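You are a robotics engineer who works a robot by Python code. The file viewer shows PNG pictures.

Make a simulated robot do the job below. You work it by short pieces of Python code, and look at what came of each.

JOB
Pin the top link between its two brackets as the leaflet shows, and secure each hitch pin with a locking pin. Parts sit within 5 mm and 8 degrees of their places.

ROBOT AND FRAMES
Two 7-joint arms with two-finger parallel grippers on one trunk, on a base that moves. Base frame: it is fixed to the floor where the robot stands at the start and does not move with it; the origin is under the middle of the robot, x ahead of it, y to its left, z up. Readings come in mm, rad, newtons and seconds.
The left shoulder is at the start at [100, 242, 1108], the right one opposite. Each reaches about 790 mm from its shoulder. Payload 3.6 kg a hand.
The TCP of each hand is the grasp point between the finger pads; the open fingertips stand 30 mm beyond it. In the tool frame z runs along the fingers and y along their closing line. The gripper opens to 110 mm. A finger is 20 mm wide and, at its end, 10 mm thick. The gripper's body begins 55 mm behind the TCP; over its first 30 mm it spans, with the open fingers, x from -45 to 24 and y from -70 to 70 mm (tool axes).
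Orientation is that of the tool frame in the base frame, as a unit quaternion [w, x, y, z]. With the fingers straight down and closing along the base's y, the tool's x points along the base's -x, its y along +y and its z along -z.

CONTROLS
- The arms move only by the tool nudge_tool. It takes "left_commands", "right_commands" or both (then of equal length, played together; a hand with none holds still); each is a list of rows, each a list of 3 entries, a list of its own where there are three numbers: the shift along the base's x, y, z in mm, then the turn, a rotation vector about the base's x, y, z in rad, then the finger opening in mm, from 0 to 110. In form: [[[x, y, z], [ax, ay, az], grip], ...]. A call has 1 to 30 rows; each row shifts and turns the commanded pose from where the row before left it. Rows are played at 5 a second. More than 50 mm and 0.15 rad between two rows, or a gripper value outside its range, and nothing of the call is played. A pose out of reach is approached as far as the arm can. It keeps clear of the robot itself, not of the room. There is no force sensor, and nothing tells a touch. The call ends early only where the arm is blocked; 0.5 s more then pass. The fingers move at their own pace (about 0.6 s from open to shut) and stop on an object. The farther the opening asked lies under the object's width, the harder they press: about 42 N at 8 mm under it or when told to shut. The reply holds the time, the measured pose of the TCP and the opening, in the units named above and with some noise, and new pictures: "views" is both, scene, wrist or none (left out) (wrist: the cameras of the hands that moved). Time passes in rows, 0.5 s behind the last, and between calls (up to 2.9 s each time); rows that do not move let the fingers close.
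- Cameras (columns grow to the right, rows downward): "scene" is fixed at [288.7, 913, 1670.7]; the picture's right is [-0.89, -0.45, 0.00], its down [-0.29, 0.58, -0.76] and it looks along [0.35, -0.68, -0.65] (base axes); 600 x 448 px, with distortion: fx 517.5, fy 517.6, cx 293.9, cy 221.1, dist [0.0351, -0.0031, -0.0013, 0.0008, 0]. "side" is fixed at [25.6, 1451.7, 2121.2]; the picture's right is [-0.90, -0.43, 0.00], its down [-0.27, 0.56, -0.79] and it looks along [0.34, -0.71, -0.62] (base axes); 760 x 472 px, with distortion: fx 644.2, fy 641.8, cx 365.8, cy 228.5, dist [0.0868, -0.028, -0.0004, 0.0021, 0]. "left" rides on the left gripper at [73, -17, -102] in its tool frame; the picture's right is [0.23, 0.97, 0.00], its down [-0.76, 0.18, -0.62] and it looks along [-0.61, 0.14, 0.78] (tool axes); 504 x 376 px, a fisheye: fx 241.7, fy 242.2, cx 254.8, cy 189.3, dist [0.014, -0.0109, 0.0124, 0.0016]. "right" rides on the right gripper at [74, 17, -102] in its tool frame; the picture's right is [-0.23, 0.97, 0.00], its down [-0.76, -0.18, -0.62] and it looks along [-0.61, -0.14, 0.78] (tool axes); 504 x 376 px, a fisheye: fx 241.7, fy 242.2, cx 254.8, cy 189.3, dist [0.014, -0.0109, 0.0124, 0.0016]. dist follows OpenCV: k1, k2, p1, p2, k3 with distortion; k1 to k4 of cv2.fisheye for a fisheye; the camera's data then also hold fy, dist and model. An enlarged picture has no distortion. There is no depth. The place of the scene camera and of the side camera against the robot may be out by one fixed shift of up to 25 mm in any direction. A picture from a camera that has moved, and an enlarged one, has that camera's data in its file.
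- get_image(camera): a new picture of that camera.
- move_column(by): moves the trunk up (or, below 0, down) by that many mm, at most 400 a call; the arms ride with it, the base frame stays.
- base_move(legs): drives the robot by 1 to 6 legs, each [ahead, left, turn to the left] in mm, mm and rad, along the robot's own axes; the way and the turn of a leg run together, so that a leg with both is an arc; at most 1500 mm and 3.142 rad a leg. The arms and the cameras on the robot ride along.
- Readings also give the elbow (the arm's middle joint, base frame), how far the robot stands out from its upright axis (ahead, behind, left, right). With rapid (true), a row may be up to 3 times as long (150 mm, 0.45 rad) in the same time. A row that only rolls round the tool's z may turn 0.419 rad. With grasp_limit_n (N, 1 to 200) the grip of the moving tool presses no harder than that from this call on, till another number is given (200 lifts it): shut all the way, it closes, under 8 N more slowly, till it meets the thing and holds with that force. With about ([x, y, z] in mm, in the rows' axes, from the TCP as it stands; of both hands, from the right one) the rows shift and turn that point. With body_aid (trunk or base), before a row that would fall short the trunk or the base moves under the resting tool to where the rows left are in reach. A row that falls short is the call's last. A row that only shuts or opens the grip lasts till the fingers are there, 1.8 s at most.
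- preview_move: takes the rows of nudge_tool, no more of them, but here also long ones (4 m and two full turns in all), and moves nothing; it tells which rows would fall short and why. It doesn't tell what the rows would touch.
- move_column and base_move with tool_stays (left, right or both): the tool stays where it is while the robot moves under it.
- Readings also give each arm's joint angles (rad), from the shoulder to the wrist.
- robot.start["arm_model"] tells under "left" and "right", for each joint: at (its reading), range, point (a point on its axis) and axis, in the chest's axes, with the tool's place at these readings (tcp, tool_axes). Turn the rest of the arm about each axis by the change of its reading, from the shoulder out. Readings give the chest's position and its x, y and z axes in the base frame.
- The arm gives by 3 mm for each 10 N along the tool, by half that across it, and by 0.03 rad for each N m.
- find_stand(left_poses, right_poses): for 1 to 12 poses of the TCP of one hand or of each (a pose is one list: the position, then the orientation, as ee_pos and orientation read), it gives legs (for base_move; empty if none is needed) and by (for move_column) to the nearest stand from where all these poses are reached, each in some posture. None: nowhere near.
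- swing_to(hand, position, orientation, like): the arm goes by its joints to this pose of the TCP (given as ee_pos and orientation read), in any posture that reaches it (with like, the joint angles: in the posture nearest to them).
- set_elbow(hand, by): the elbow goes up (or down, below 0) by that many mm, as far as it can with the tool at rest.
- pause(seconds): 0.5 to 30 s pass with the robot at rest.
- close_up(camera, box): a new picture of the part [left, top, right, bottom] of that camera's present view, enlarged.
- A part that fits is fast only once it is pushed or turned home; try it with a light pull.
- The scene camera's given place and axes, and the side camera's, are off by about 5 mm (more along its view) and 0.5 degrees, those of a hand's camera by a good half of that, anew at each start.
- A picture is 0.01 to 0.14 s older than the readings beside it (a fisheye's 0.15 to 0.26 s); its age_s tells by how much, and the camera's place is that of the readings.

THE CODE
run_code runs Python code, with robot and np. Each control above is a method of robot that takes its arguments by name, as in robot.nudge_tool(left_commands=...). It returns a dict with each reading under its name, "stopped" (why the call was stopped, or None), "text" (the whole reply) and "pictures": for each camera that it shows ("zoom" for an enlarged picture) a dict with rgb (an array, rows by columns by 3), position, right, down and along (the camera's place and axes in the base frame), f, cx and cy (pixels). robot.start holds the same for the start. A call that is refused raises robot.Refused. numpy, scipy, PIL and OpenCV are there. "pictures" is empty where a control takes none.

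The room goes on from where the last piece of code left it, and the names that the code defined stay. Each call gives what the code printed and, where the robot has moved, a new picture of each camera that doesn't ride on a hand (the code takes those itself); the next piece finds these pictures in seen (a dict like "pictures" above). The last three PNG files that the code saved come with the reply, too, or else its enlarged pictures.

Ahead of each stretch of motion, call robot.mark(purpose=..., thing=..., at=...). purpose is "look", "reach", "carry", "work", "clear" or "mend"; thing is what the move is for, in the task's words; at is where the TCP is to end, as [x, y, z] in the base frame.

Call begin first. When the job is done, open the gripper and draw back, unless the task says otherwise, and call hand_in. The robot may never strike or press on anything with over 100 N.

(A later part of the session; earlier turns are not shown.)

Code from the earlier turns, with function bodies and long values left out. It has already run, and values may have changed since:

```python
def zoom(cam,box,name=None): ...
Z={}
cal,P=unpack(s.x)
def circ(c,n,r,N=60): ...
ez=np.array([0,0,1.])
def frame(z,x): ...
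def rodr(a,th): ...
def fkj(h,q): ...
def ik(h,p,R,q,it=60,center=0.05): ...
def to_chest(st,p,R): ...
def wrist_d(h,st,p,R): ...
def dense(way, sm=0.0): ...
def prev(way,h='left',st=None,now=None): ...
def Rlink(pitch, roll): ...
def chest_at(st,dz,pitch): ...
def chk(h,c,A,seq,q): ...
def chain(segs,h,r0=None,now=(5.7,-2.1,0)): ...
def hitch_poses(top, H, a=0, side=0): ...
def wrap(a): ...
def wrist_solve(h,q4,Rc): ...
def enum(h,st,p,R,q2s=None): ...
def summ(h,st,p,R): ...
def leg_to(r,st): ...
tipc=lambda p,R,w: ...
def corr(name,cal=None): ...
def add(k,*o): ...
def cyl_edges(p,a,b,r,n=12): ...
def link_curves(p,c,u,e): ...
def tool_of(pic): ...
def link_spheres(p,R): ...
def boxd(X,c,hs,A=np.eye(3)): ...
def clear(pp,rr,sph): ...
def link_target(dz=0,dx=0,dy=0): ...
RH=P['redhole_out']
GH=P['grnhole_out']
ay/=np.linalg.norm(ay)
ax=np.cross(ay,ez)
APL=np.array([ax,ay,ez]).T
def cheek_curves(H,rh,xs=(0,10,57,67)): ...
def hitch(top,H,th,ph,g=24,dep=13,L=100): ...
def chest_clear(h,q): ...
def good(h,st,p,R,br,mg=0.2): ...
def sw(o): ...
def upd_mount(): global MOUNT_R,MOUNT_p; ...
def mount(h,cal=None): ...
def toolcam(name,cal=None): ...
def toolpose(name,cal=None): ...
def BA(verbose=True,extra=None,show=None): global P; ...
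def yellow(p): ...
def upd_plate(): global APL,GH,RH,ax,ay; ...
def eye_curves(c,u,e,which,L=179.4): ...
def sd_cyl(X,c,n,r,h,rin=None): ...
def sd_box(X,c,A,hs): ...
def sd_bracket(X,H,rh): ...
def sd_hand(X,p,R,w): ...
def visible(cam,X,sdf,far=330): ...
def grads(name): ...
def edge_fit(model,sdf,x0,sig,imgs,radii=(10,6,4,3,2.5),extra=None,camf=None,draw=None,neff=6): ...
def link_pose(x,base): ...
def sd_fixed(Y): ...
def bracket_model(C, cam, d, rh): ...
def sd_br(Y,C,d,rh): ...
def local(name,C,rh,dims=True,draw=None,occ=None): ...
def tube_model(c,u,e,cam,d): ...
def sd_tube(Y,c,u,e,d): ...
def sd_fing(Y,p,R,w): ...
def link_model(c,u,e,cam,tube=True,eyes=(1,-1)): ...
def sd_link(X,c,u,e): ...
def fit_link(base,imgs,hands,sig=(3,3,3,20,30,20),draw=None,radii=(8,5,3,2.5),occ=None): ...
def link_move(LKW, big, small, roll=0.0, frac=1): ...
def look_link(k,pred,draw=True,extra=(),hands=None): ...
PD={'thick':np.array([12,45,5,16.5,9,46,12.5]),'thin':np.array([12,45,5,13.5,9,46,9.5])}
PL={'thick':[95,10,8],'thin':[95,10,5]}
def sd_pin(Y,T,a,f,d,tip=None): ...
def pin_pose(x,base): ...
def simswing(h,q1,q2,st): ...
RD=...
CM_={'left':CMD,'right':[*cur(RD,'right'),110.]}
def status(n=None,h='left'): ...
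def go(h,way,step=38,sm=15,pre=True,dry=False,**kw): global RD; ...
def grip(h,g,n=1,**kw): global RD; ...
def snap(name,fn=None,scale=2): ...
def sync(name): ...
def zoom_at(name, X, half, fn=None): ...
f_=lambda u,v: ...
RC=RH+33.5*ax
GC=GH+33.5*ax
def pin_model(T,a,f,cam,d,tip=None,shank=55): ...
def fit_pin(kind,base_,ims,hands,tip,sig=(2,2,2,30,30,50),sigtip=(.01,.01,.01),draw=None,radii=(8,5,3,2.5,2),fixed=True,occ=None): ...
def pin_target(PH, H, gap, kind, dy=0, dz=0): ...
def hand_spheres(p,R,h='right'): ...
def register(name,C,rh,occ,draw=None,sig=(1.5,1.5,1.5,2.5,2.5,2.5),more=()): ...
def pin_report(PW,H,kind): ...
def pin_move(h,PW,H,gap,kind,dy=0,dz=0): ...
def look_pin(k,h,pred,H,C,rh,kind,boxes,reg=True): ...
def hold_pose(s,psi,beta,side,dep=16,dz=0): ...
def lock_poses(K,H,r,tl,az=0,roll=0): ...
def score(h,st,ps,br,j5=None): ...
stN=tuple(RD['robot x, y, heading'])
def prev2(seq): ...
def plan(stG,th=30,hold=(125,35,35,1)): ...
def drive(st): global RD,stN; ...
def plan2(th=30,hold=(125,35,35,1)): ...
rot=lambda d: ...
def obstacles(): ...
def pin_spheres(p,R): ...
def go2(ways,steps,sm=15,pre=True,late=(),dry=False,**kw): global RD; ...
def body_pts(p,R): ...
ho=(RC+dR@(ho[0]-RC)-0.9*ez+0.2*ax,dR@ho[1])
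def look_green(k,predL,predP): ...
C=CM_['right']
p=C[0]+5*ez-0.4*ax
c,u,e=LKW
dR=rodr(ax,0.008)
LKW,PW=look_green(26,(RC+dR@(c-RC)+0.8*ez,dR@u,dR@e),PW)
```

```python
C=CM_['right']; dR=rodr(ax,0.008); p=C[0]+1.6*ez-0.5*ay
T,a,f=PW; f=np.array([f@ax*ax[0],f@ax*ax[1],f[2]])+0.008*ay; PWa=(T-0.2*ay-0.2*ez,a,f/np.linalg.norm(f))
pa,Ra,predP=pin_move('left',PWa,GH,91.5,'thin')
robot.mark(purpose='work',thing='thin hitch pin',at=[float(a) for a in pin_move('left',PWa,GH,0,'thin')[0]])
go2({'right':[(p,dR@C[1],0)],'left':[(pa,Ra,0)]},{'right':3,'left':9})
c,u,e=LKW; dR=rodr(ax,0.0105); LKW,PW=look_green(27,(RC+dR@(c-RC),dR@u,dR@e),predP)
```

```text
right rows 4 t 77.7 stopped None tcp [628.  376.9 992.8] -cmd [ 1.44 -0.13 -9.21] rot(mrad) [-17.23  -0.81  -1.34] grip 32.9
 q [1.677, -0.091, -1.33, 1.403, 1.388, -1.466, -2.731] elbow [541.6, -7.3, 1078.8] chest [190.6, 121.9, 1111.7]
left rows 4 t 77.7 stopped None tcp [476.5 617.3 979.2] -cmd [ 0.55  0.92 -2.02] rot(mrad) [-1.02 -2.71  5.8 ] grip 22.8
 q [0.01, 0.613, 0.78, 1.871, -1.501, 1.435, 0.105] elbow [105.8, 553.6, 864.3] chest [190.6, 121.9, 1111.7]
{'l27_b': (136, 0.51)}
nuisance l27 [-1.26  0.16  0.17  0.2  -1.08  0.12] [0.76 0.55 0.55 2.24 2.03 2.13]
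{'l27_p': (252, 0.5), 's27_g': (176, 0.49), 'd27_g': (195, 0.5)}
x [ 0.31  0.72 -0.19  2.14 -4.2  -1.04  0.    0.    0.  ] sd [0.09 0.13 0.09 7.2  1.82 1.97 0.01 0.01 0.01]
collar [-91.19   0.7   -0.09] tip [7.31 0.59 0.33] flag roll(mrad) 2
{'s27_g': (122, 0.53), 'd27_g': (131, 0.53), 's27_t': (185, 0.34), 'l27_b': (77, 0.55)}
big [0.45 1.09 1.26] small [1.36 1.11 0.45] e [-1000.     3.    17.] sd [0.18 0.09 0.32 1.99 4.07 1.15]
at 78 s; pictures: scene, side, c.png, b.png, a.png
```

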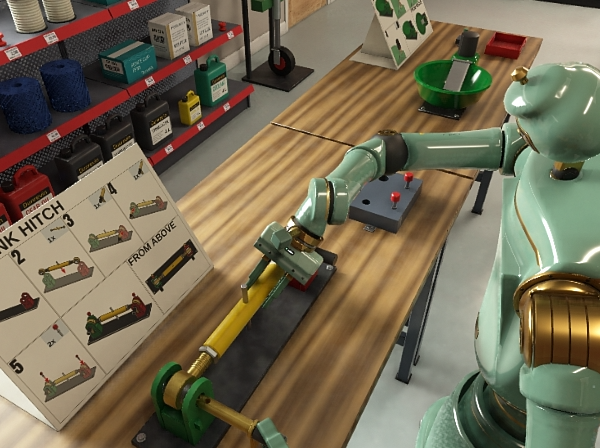

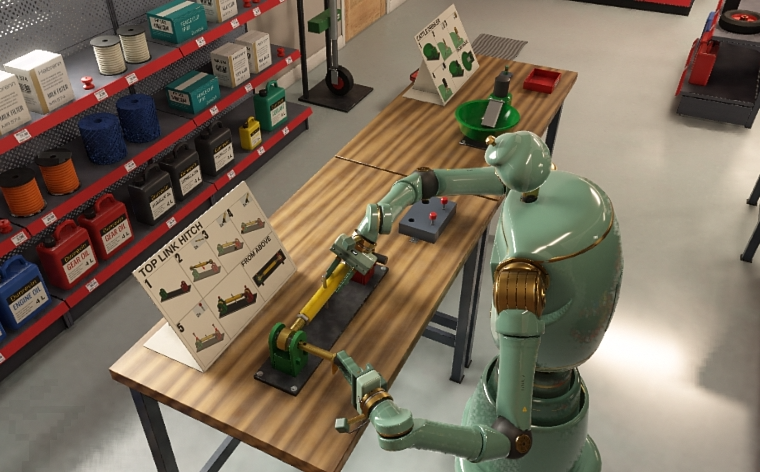

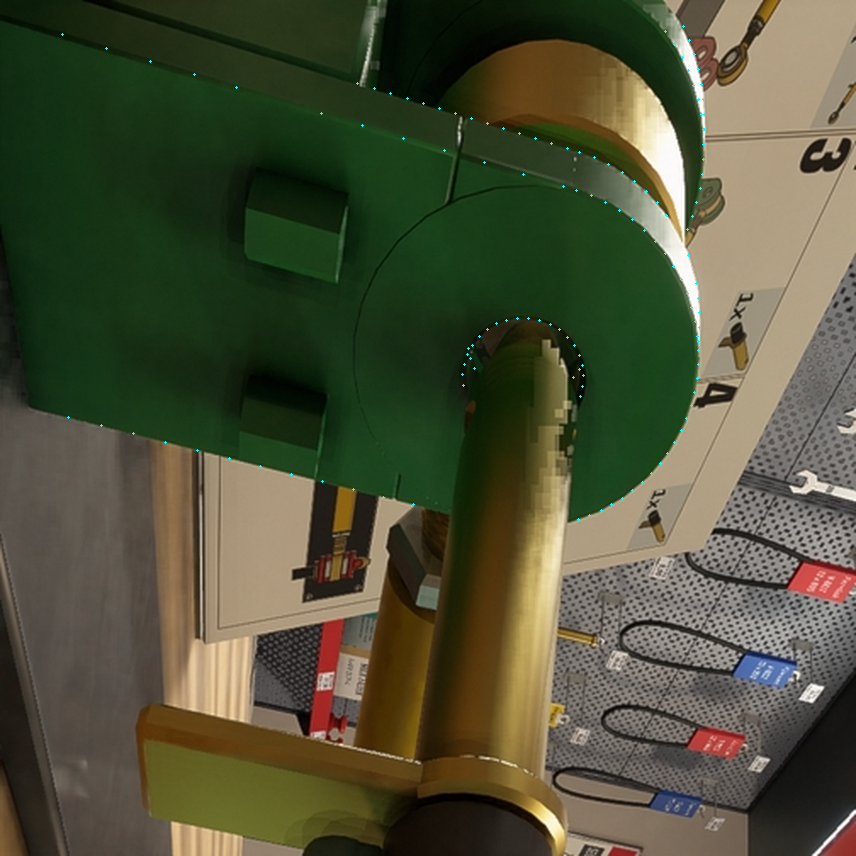

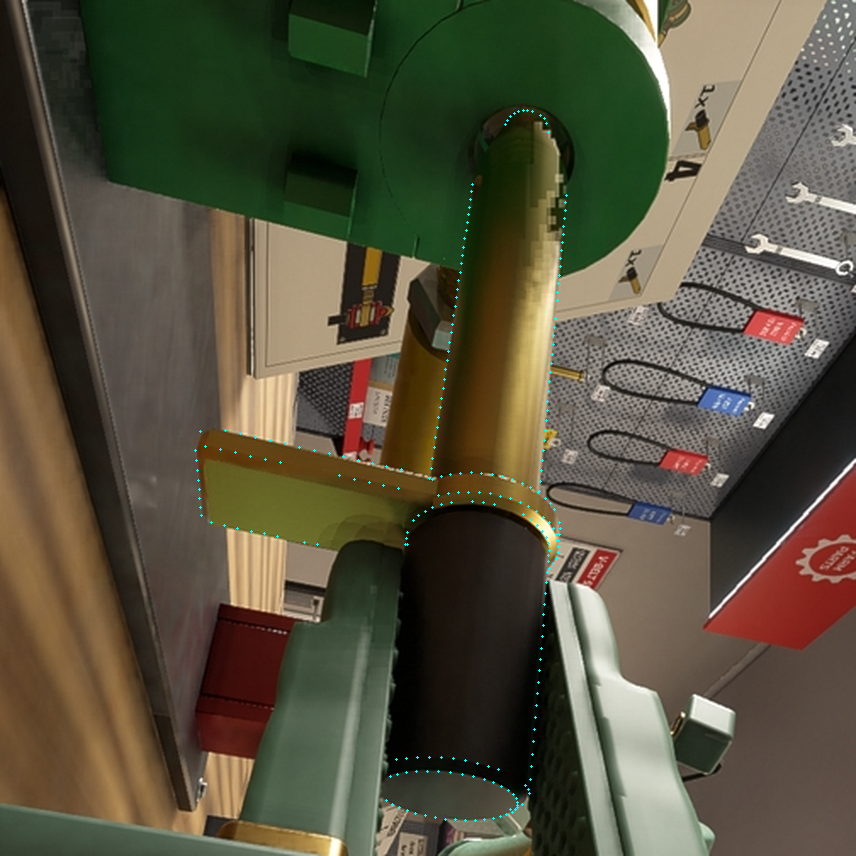

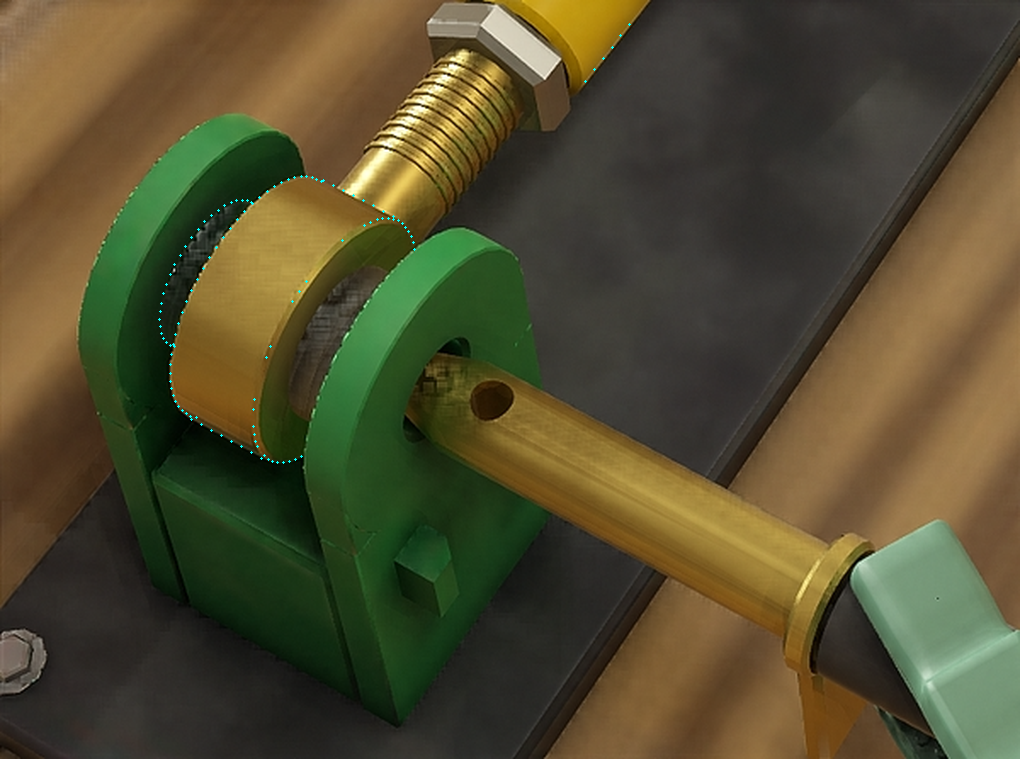

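```python
C=CM_['right']; pa,Ra,predP=pin_move('left',PW,GH,28,'thin',dy=0.25)
go2({'right':[(C[0]-0.8*ay,C[1],0)],'left':[(pa,Ra,0)]},{'right':3,'left':11})
c,u,e=LKW; LKW,PW=look_green(28,(c-0.5*ay,u,e),predP)
```

```text
right rows 8 t 79.6 stopped None tcp [629.1 375.3 991.3] -cmd [  2.57  -0.93 -10.71] rot(mrad) [-17.23  -0.81  -1.34] grip 32.9
 q [1.677, -0.089, -1.332, 1.405, 1.389, -1.468, -2.731] elbow [543.5, -8.5, 1078.3] chest [190.5, 122.1, 1111.8]
left rows 8 t 79.6 stopped None tcp [539.3 616.  978.8] -cmd [ 0.21  2.06 -2.66] rot(mrad) [ 0.75 -0.65  4.76] grip 22.8
 q [0.202, 0.654, 0.585, 1.759, -1.559, 1.347, 0.145] elbow [156.2, 564.7, 869.2] chest [190.5, 122.1, 1111.8]
{'l28_b': (147, 0.58)}
nuisance l28 [-3.19  0.62  0.14  0.55 -1.22 -0.46] [0.51 0.54 0.48 2.26 2.   1.92]
{'l28_p': (111, 0.47), 's28_g': (172, 0.26), 'd28_g': (146, 0.5)}
x [-0.02  0.17 -0.52 12.03  0.61 -4.18 -0.    0.    0.  ] sd [0.1  0.11 0.11 7.88 3.17 3.92 0.01 0.01 0.01]
collar [-28.02   0.32  -0.53] tip [70.48 -0.1  -0.6 ] flag roll(mrad) 12
{'s28_g': (128, 0.5), 'd28_g': (128, 0.58), 's28_t': (185, 0.32), 'l28_b': (62, 0.56)}
big [0.66 0.57 0.72] small [ 1.31  0.59 -0.36] e [-1000.     2.    21.] sd [0.21 0.1  0.44 2.43 4.01 1.19]
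at 80 s; pictures: scene, side, c.png, b.png, a.png
```

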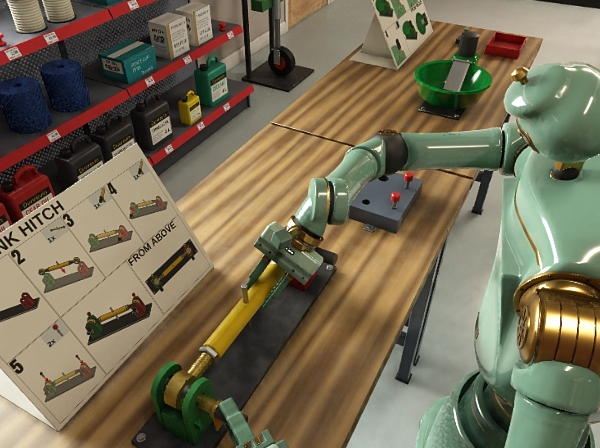

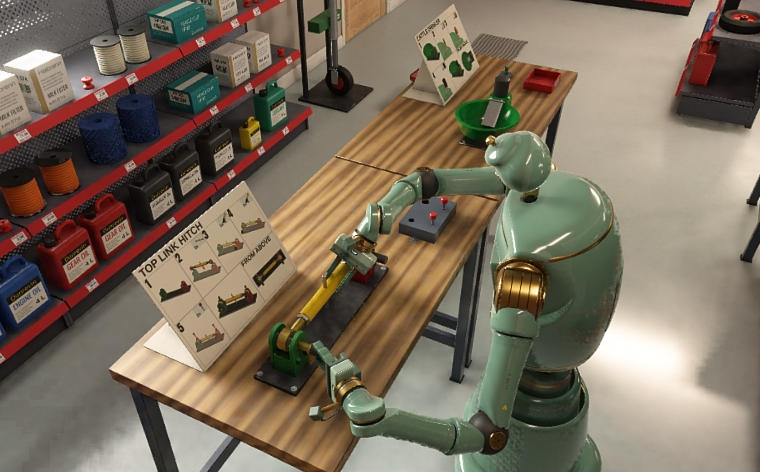

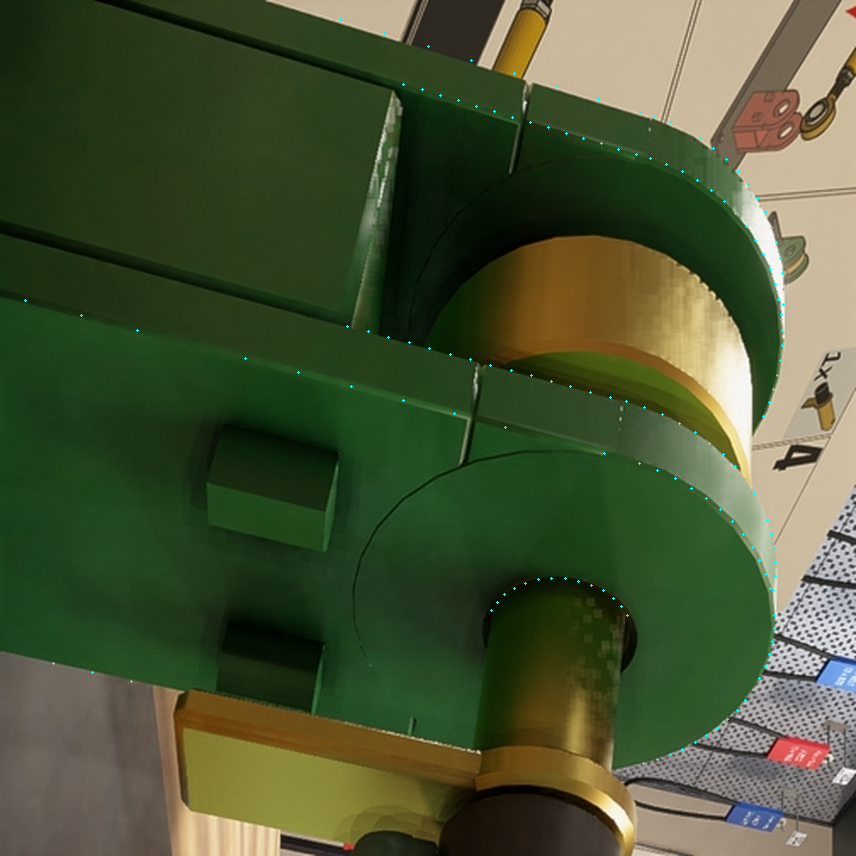

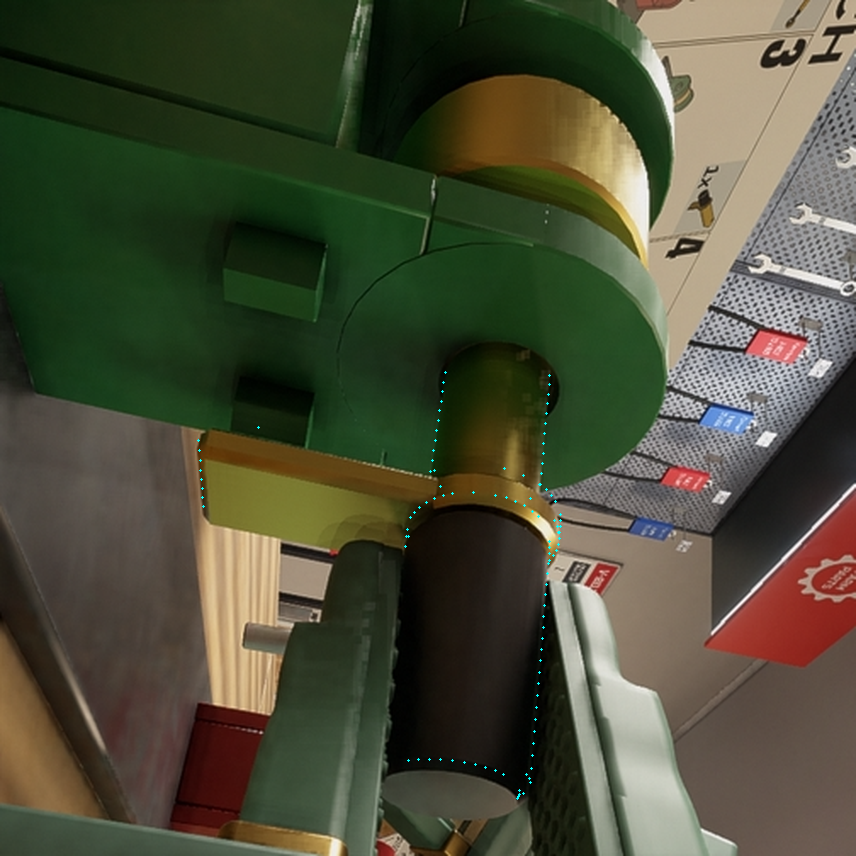

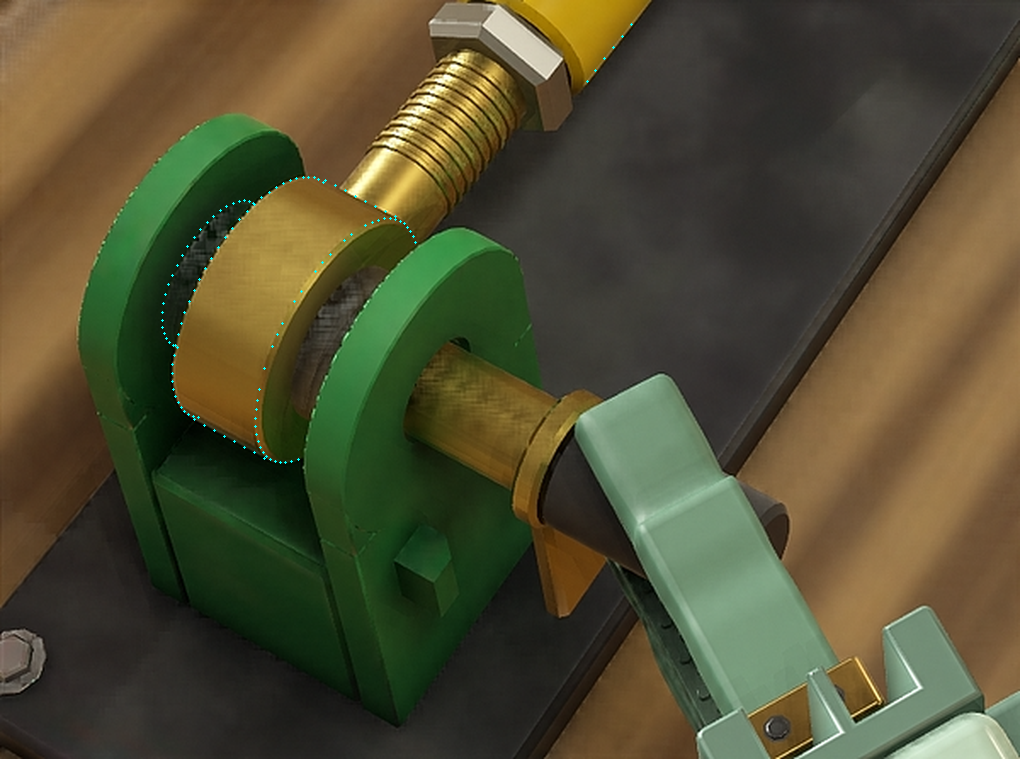

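```python
C=CM_['left']; go('left',[(C[0]+ax*30+0.2*ez,C[1],0)],step=10)
predP=(GH-ax*(PD['thin'][1]+PD['thin'][2]),ax.copy(),-ez)
snap('l29_0'); Z['l29_p']=zoom('left',[150,25,340,215],'b.png'); Z['s29_g']=zoom('scene',[125,350,265,448]); Z['d29_g']=zoom('side',[250,312,345,385])
TL=(*toolpose('l29_0'),22.8)
PWG,_=fit_pin('thin',predP,['s29_g','d29_g'],{'left':TL},PL['thin'],sig=(3,.5,.5,15,15,15),draw={'s29_g':'a.png'},occ=lambda Y:sd_link(Y,*LKW)); pin_report(PWG,GH,'thin')
```

```text
left rows 5 t 80.9 stopped None tcp [566.7 614.1 980.9] -cmd [-2.38  1.08 -0.76] rot(mrad) [-1.86  1.14  1.59] grip 22.8
 q [0.293, 0.668, 0.496, 1.693, -1.573, 1.316, 0.15] elbow [177.6, 573.5, 874.4] chest [190.7, 122.9, 1111.1]
{'s29_g': (165, 0.49), 'd29_g': (154, 0.5)}
x [-0.89  0.31 -0.17  7.95 -4.2   7.59  0.    0.    0.  ] sd [0.2  0.23 0.38 9.04 4.13 2.75 0.01 0.01 0.01]
collar [-0.89  0.5  -0.07] tip [97.6   1.25  0.35] flag roll(mrad) 8
at 81 s; pictures: scene, side, b.png, a.png
```

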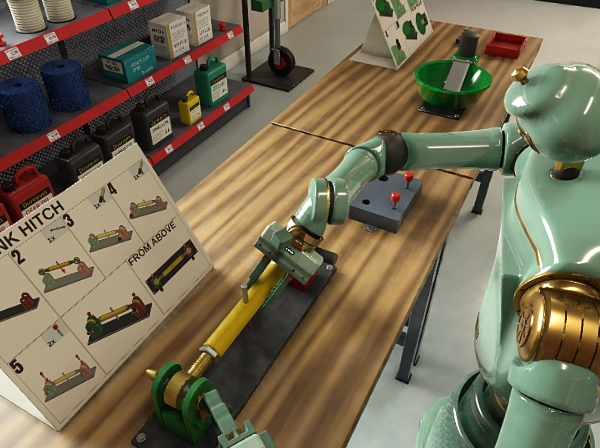

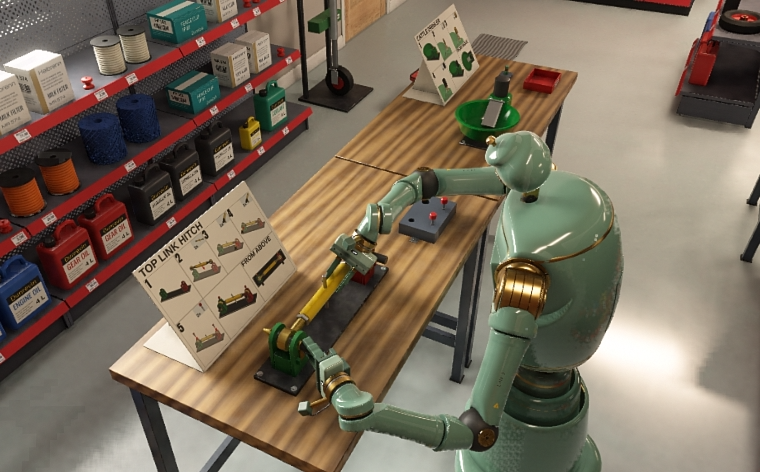

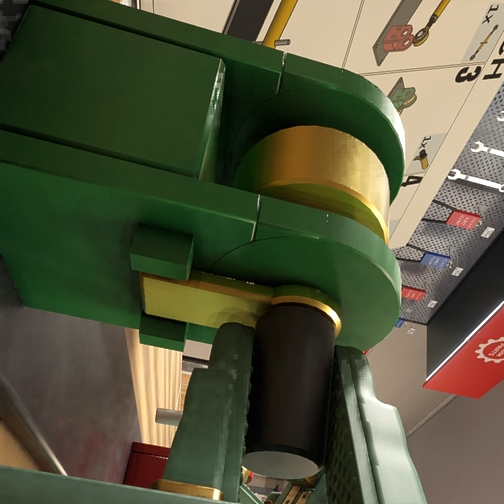

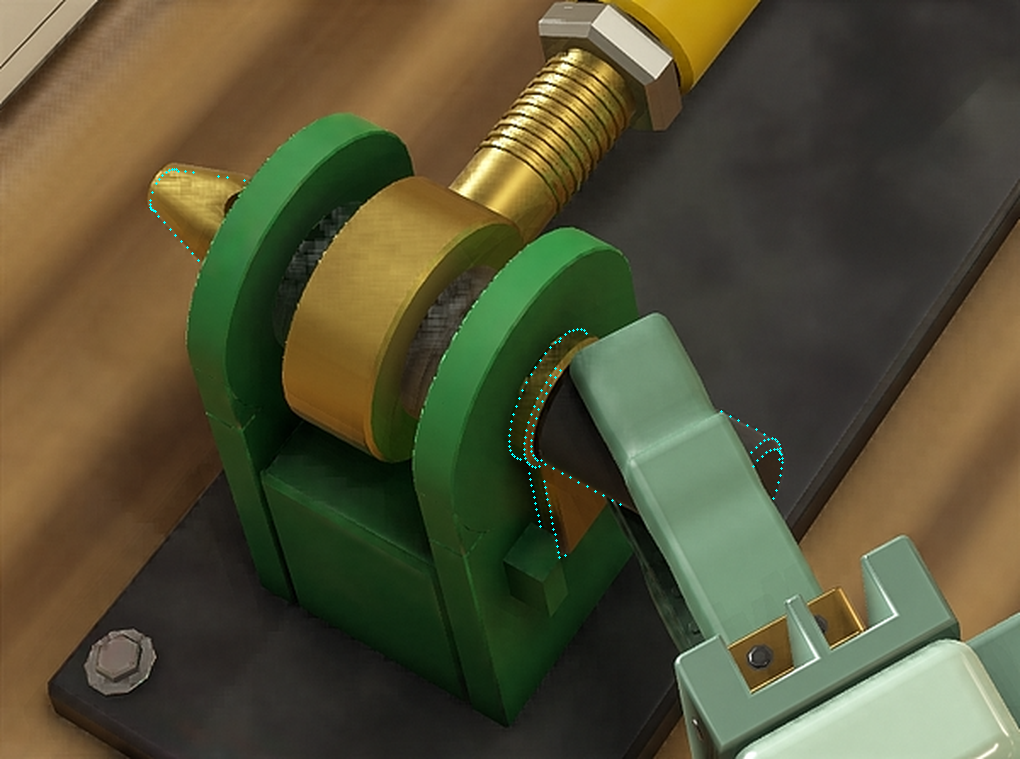

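```python
KD=np.array([10,14.5,3.5,35,38.3,5.5])  # knob r, knob height, neck r, collar top, collar bottom, collar r
def lock_model(T,a,cam,d,L=None,rs=3.3):
    kr,kh,nr,c0,c1,cr=d; cs=[circ(T,a,kr-1.9,40),circ(T+2*a,a,kr,44),circ(T+kh*a,a,kr-.2,44),circ(T+c0*a,a,cr,28),circ(T+c1*a,a,cr,28)]+cyl_edges(cam,T+3.5*a,T+(kh-1.5)*a,kr,10)+cyl_edges(cam,T+(kh+1)*a,T+(c0-1)*a,nr,18)
    if L: cs+=cyl_edges(cam,T+(c1+1)*a,T+(c1+L-5)*a,rs,26)
    return cs
def sd_lock(Y,T,a,d,L=None,rs=3.3):
    kr,kh,nr,c0,c1,cr=d; z=(Y-T)@a; rad=np.linalg.norm(Y-T-z[...,None]*a,axis=-1)
    k=np.maximum(np.maximum(rad-kr+.3,np.maximum(.2-z,z-kh+.2)),(rad-kr+2.3-z)*.7)
    s=np.minimum(k,np.minimum(np.maximum(rad-nr+.2,np.abs(z-25)-13),np.maximum(rad-cr+.2,np.abs(z-(c0+c1)/2)-(c1-c0)/2+.2)))
    return s if not L else np.minimum(s,np.maximum(rad-rs+.2,np.abs(z-c1-L/2)-L/2))
LOCK={}
for k in('knobA','knobB'):
    T0=P[k]; ims=['s_pins','s22_p','l20_p','r11_p','r6_blk','l1_blk','l5_blk','r20_p']
    x,sd=edge_fit(lambda x,cam,n:lock_model(T0+x[:3],-ez,cam,KD+x[3:]),lambda Y,x,n:sd_lock(Y,T0+x[:3],-ez,KD+x[3:]),np.zeros(9),[1,1,1,.5,1,.5,2,2,.5],ims,radii=(5,3,2.5,2),draw={'l20_p':'a.png','s22_p':'b.png'} if k=='knobA' else None)
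    LOCK[k]=T0+x[:3]; print(k,LOCK[k],KD+x[3:])
def lockR(tl,az): tl=np.radians(tl); return rodr(ez,np.radians(az))@frame(np.sin(tl)*ax-np.cos(tl)*ez,ax)
def lock_tcp(top,R,dep=6): return top-7.5*ez-R[:,2]*(30-dep)
XR=RH+75.3*ax+(12.5+38.3)*ez; XG=GH+75.3*ax+(9.5+38.3)*ez
for h,br,K,X in[('left',1,'knobA',XG),('right',-1,'knobB',XR),('right',-1,'knobA',XR)]:
    for tl in(0,10,15,20):
        f=lambda T,az:(round(wrist_d(h,stN,lock_tcp(T,lockR(tl,az)),lockR(tl,az))[0]),len(good(h,stN,lock_tcp(T,lockR(tl,az)),lockR(tl,az),br,0.1)))
        print(h,K,tl,'pick',{az:f(LOCK[K],az) for az in((-70,-45,-20) if h=='left' else(-30,0,30))},'above',{az:f(X+42*ez,az) for az in(0,25,45)})
```

```text
{'s_pins': (193, 0.49), 's22_p': (165, 0.44), 'l20_p': (149, 1.19), 'r11_p': (184, 0.25), 'r6_blk': (179, 0.31), 'l1_blk': (147, 0.28), 'l5_blk': (175, 0.7), 'r20_p': (116, 0.87)}
knobA [515.51 -31.24 959.3 ] [ 9.89 15.13  3.63 35.87 39.57  5.88]
{'s_pins': (188, 0.54), 's22_p': (189, 0.5), 'l20_p': (188, 1.0), 'r11_p': (187, 0.34), 'r6_blk': (178, 0.48), 'l1_blk': (144, 0.28), 'l5_blk': (193, 0.55), 'r20_p': (99, 0.74)}
knobB [ 512.8  -120.8   959.47] [ 9.89 15.06  3.62 35.92 39.91  5.9 ]
left knobA 0 pick {-70: (533, 0), -45: (533, 0), -20: (533, 0)} above {0: (594, 4), 25: (594, 4), 45: (594, 4)}
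left knobA 10 pick {-70: (499, 0), -45: (495, 0), -20: (499, 0)} above {0: (561, 4), 25: (558, 4), 45: (560, 4)}
left knobA 15 pick {-70: (482, 4), -45: (477, 2), -20: (483, 0)} above {0: (545, 5), 25: (539, 4), 45: (542, 4)}
left knobA 20 pick {-70: (465, 5), -45: (458, 4), -20: (467, 0)} above {0: (529, 6), 25: (520, 4), 45: (524, 4)}
right knobB 0 pick {-30: (275, 5), 0: (275, 5), 30: (275, 5)} above {0: (582, 3), 25: (582, 3), 45: (582, 3)}
right knobB 10 pick {-30: (244, 5), 0: (238, 0), 30: (244, 5)} above {0: (555, 4), 25: (547, 5), 45: (545, 5)}
right knobB 15 pick {-30: (229, 0), 0: (220, 0), 30: (229, 0)} above {0: (541, 5), 25: (529, 6), 45: (527, 6)}
right knobB 20 pick {-30: (214, 0), 0: (201, 0), 30: (214, 0)} above {0: (528, 6), 25: (511, 7), 45: (508, 7)}
right knobA 0 pick {-30: (290, 4), 0: (290, 4), 30: (290, 4)} above {0: (582, 3), 25: (582, 3), 45: (582, 3)}
right knobA 10 pick {-30: (266, 4), 0: (255, 4), 30: (253, 4)} above {0: (555, 4), 25: (547, 5), 45: (545, 5)}
right knobA 15 pick {-30: (255, 4), 0: (237, 0), 30: (235, 0)} above {0: (541, 5), 25: (529, 6), 45: (527, 6)}
right knobA 20 pick {-30: (246, 4), 0: (220, 0), 30: (217, 0)} above {0: (528, 6), 25: (511, 7), 45: (508, 7)}
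at 81 s; pictures: b.png, a.png
```

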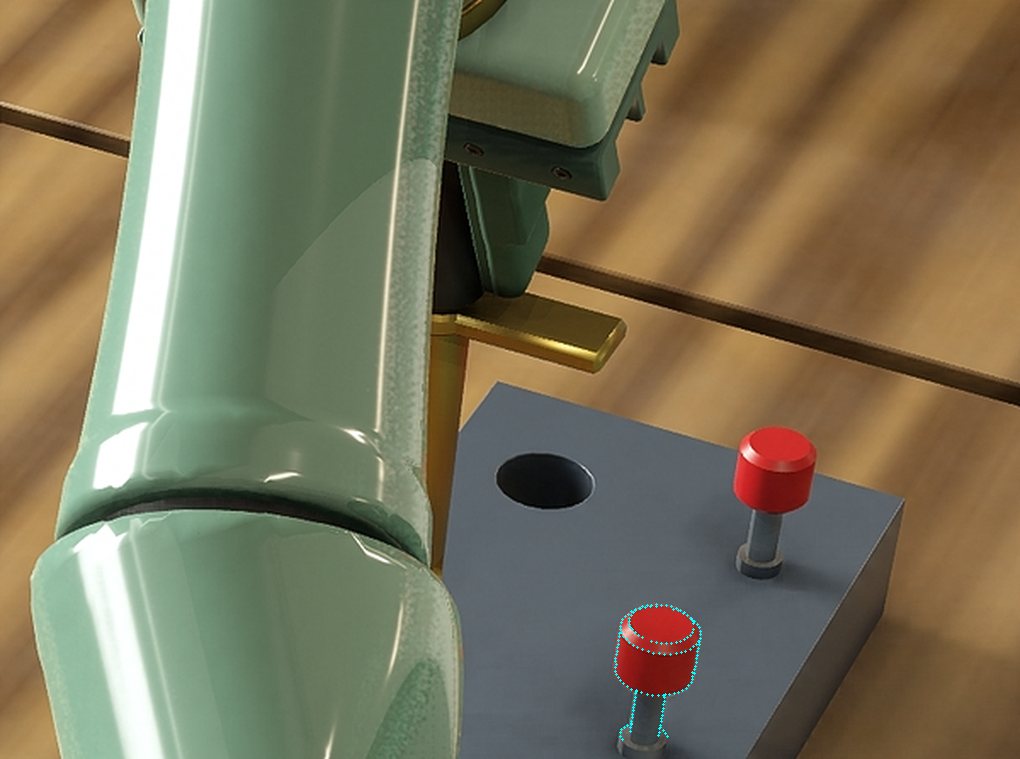

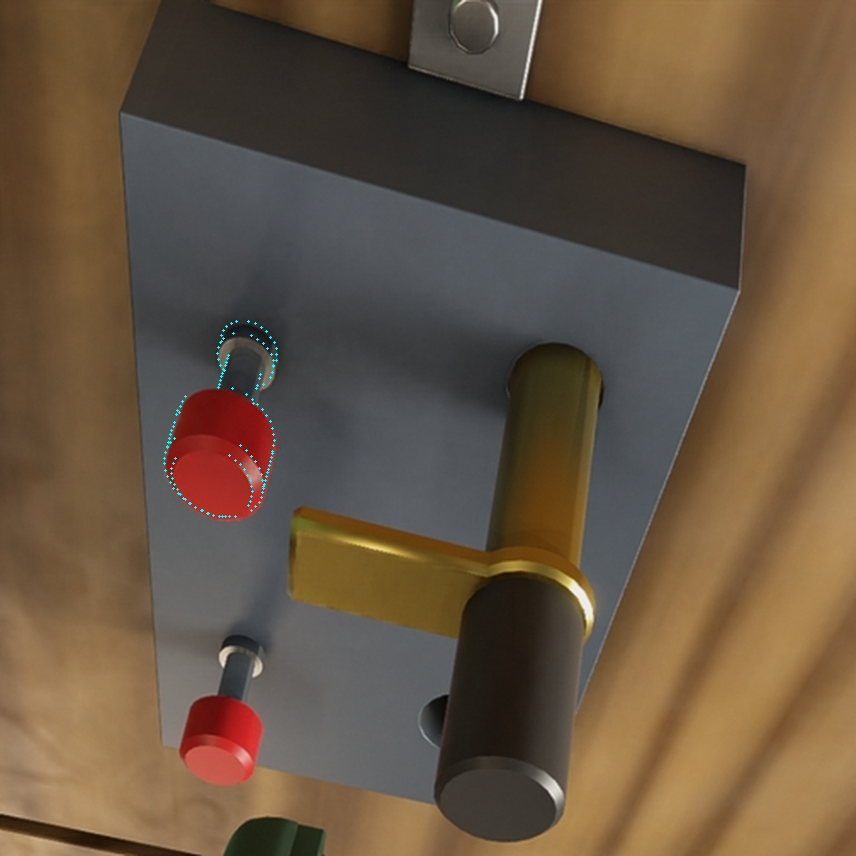

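```python
KD=np.array([9.9,15.1,3.6,35.9,39.8,5.9])
XR=RH+75.3*ax+(12.5+39.8)*ez; XG=GH+75.3*ax+(9.5+39.8)*ez
RkB=lockR(8,55); pB=lock_tcp(LOCK['knobB'],RkB,7); RrB=lockR(8,30)
CR=CM_['right'];CL=CM_['left']; print(pB)
rel=(CR[0]+np.array([1.5,-0.5,-10.5]),rodr(ax,-0.012)@CR[1])
wr=[(rel[0]-rel[1][:,2]*75,rel[1],54),(np.array([575,120,1110.]),frame([0.2,0.4,-0.9],[0.3,1,0.3]),48),(pB+[0,10,100],RkB,42),(pB+[0,0,60],RkB,40)]
wl=[(CL[0]-CL[1][:,2]*25,CL[1],36),(CL[0]-CL[1][:,2]*65+[0,0,5],CL[1],44),(np.array([510,610,1080.]),rodr(ay,0.7)@CL[1],44),(np.array([500,500,1130.]),lockR(12,30),40)]
print(prev2([(None,{'right':rel})]+[(None,{'right':a,'left':b}) for a,b in zip(wr,wl)]+[(None,{'right':(pB,RkB)}),(None,{'right':(pB+[0,0,70],RkB)}),(None,{'right':(np.array([620,100,1130.]),lockR(8,40))}),(None,{'right':(lock_tcp(XR+45*ez,RrB,7),RrB)}),(None,{'right':(lock_tcp(XR,RrB,7),RrB)})]))
ob2=obstacles
def obstacles():
    o=ob2(); o['grnpin']=(GH+25*ax,np.array([75,14,14]),APL); return o
Ps,Rs,_=dense([(*rel,54)]+wr,15); print(clear(Ps[60::10],Rs.as_matrix()[60::10],body_pts))
Ps,Rs,_=dense([tuple(CL)]+wl,15); print(clear(Ps[50::10],Rs.as_matrix()[50::10],lambda p,R:hand_spheres(p,R,'left')))
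q=np.array(RD['left_joint angles'])
for p,R in zip(Ps[::50],Rs.as_matrix()[::50]):
    pc,Rc,c,A=to_chest(stN,p,R); q,e,pts_=ik('left',pc,Rc,q,it=25,center=0.02); print(q,round(e,1),(c+A@pts_[3]).round(),(c+A@pts_[5]).round())
```

```text
[ 510.88 -123.37  974.75]
every row is in reach
{'red': 32, 'grn': 207, 'block': 53, 'leaf': 189, 'table': 111, 'redpin': 32, 'link': 22, 'bar': 52, 'grnpin': 222}
{'red': 234, 'grn': 47, 'block': 468, 'leaf': 265, 'table': 21, 'redpin': 238, 'link': 77, 'bar': 134, 'grnpin': -1}
[ 0.31  0.69  0.45  1.67 -1.54  1.28  0.15] 0.0 [175. 578. 879.] [408. 714. 981.]
[ 0.18  0.74  0.57  1.68 -1.45  1.34  0.09] 0.0 [142. 586. 888.] [368. 740. 985.]
[ 0.1   0.84  0.62  1.73 -1.45  1.34  0.24] 0.0 [123. 605. 911.] [ 354.  743. 1019.]
[ 0.06  0.98  0.63  1.8  -1.48  1.32  0.47] 0.0 [116. 629. 948.] [ 358.  734. 1068.]
[ 0.02  1.14  0.64  1.83 -1.49  1.35  0.67] 0.0 [115. 651. 991.] [ 366.  725. 1115.]
[ 0.01  1.3   0.64  1.82 -1.48  1.42  0.81] 0.0 [ 122.  667. 1038.] [ 379.  715. 1161.]
[ 0.01  1.44  0.63  1.81 -1.47  1.48  0.85] 0.0 [ 130.  674. 1079.] [ 393.  701. 1197.]
[ 0.01  1.55  0.61  1.83 -1.49  1.52  0.8 ] 0.0 [ 137.  677. 1112.] [ 405.  679. 1221.]
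[ 0.02  1.66  0.58  1.85 -1.49  1.55  0.75] 0.0 [ 145.  675. 1146.] [ 417.  653. 1244.]
[ 0.02  1.79  0.55  1.88 -1.49  1.57  0.7 ] 0.0 [ 154.  668. 1184.] [ 428.  624. 1264.]
[ 0.02  1.92  0.53  1.9  -1.48  1.58  0.65] 0.0 [ 164.  657. 1220.] [ 439.  592. 1282.]
[ 0.01  2.04  0.53  1.92 -1.48  1.6   0.6 ] 0.0 [ 175.  641. 1254.] [ 449.  559. 1296.]
[-0.01  2.15  0.56  1.94 -1.51  1.64  0.56] 0.0 [ 187.  624. 1282.] [ 458.  523. 1307.]
[-0.03  2.25  0.6   1.95 -1.55  1.7   0.51] 0.0 [ 201.  606. 1304.] [ 464.  486. 1315.]
at 81 s; pictures: scene, side
```

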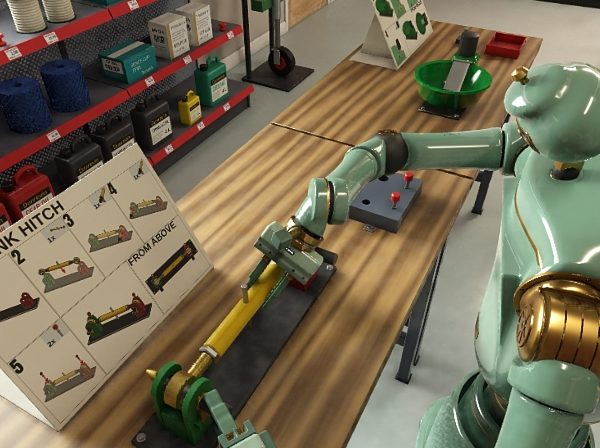

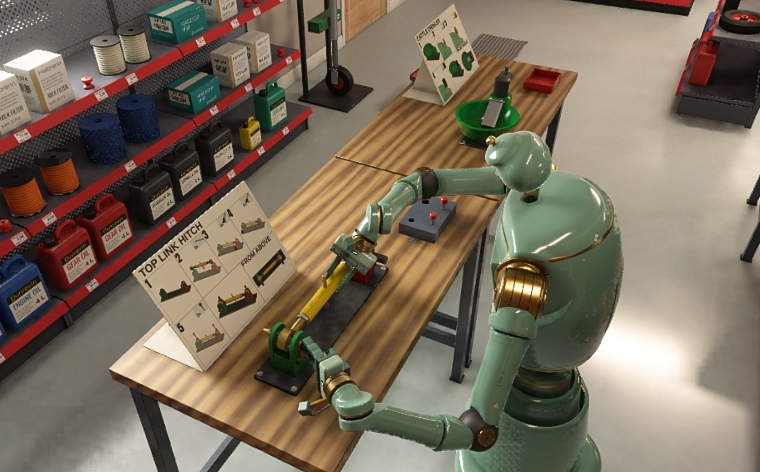

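```python
stC=(130,100,-0.15)
RkA=lockR(6,-40); pA=lock_tcp(LOCK['knobA'],RkA,7); RgA=lockR(6,10)
def full(wl,stC):
    s=[(None,{'right':rel})]+[(None,{'right':a,'left':b}) for a,b in zip(wr,wl)]
    s+=[(stC,{'right':(np.array([450,-300,1120.]),lockR(0,20))}),(stC,{'left':(pA+[0,30,110],RkA)}),(stC,{'left':(pA,RkA)}),(stC,{'left':(pA+[0,0,80],RkA)}),(stC,{'left':(np.array([620,300,1140.]),lockR(6,-15))}),(stC,{'left':(lock_tcp(XG+45*ez,RgA,7),RgA)}),(stC,{'left':(lock_tcp(XG,RgA,7),RgA)})]
    return prev2(s)
for w3,w4 in[((np.array([510,610,1080.]),rodr(ay,0.7)@CL[1],44),(np.array([500,500,1130.]),lockR(12,30),40)),((np.array([535,570,1070.]),rodr(ay,0.6)@CL[1],44),(np.array([550,480,1100.]),lockR(20,20),40))]:
    for st in[(130,100,-0.15),(125,110,-0.08)]:
        print(w4[0],st,full(wl[:2]+[w3,w4],st),[round(wrist_d('left',st,*x)[0]) for x in[(pA,RkA),(lock_tcp(XG+45*ez,RgA,7),RgA)]])
```

```text
[ 500.  500. 1130.] (130, 100, -0.15) right hand would fall short: row 6, 7, 8, 9, 10, 11, 12 (row 6: joint 1, 5 at its end (1 is at the shoulder); short by 24.0 mm and 0.07 rad; another posture of the arm reaches the last pose; with body_aid the robot looks for a place from which the rows are in reach) [422, 514]
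[ 500.  500. 1130.] (125, 110, -0.08) right hand would fall short: row 6, 7, 8, 9, 10, 11, 12 (row 6: joint 1, 5 at its end (1 is at the shoulder); short by 47.0 mm and 0.14 rad; another posture of the arm reaches the last pose; with body_aid the robot looks for a place from which the rows are in reach) [449, 521]
[ 550.  480. 1100.] (130, 100, -0.15) right hand would fall short: row 6, 7, 8, 9, 10, 11, 12 (row 6: joint 1, 5 at its end (1 is at the shoulder); short by 23.0 mm and 0.07 rad; another posture of the arm reaches the last pose; with body_aid the robot looks for a place from which the rows are in reach) [422, 514]
[ 550.  480. 1100.] (125, 110, -0.08) right hand would fall short: row 6, 7, 8, 9, 10, 11, 12 (row 6: joint 1, 5 at its end (1 is at the shoulder); short by 48.0 mm and 0.14 rad; another posture of the arm reaches the last pose; with body_aid the robot looks for a place from which the rows are in reach) [449, 521]
at 81 s; pictures: scene, side
```

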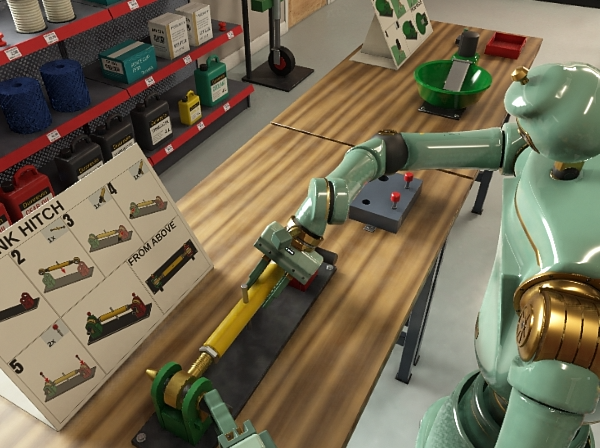

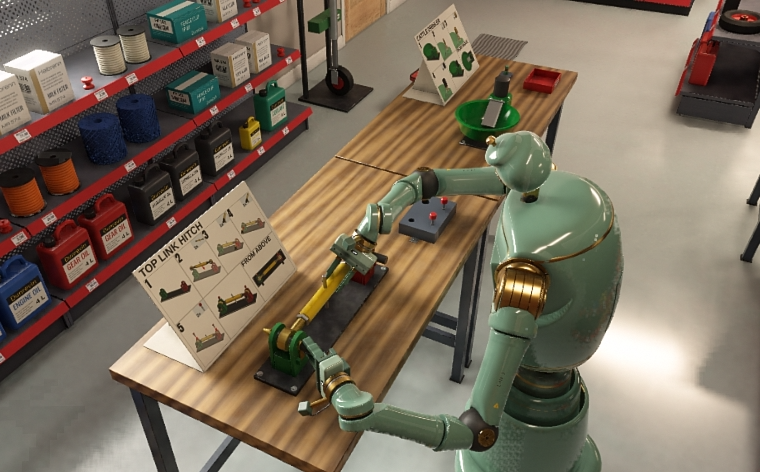

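```python
robot.mark(purpose='clear',thing='top link and thin hitch pin',at=[float(a) for a in wr[0][0]])
go('right',[(*rel,0)],step=6)
RD=robot.nudge_tool(left_commands=[[[0,0,0],[0,0,0],35]],right_commands=[[[0,0,0],[0,0,0],52]]); CM_['left'][2]=35; CM_['right'][2]=52; status(None,'left'); status(None,'right')
robot.mark(purpose='reach',thing='locking pin',at=[float(a) for a in pB])
go2({'right':wr,'left':wl[:2]},{'right':38,'left':20})
snap('r30_0','a.png'); snap('l30_0');
Z['s30_g']=zoom('scene',[125,350,265,448],'b.png'); Z['s30_p']=zoom('scene',[255,210,365,295],'c.png')
```

```text
right rows 2 t 81.4 stopped None tcp [628.3 376.  990.4] -cmd [ 0.27  0.27 -1.11] rot(mrad) [ -2.53 -13.82   1.57] grip 32.9
 q [1.669, -0.087, -1.335, 1.408, 1.368, -1.456, -2.737] elbow [542.2, -10.4, 1075.5] chest [189.6, 122.9, 1110.3]
left rows None t 82.2 stopped None tcp [568.6 613.  980.7] -cmd [-0.48 -0.02 -0.96] rot(mrad) [-0.62  1.83  4.75] grip 35.0
 q [0.297, 0.67, 0.49, 1.691, -1.574, 1.309, 0.157] elbow [176.8, 572.8, 874.4] chest [190.5, 120.9, 1112.5]
right rows None t 82.2 stopped None tcp [632.  374.2 991.2] -cmd [ 3.97 -1.53 -0.31] rot(mrad) [-2.92 -7.66 -4.24] grip 52.0
 q [1.674, -0.089, -1.332, 1.398, 1.379, -1.463, -2.737] elbow [544.8, -8.4, 1077.4] chest [190.5, 120.9, 1112.5]
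right rows 17 t 86.8 stopped None tcp [ 512.8 -124.9 1034.9] -cmd [ 1.92 -1.53  0.15] rot(mrad) [-8.12 -3.39  3.99] grip 40.4
 q [2.054, 1.368, -1.361, 2.389, 2.634, -2.119, -2.115] elbow [383.9, -394.6, 1135.0] chest [190.3, 120.7, 1112.5]
left rows 17 t 86.8 stopped None tcp [515.2 647.6 984.2] -cmd [ 1.09 -0.1  -2.23] rot(mrad) [ 0.75 -0.65  4.76] grip 43.8
 q [0.154, 0.714, 0.663, 1.684, -1.491, 1.424, 0.072] elbow [141.9, 577.4, 885.7] chest [190.3, 120.7, 1112.5]
at 87 s; pictures: scene, side, a.png, b.png, c.png
```

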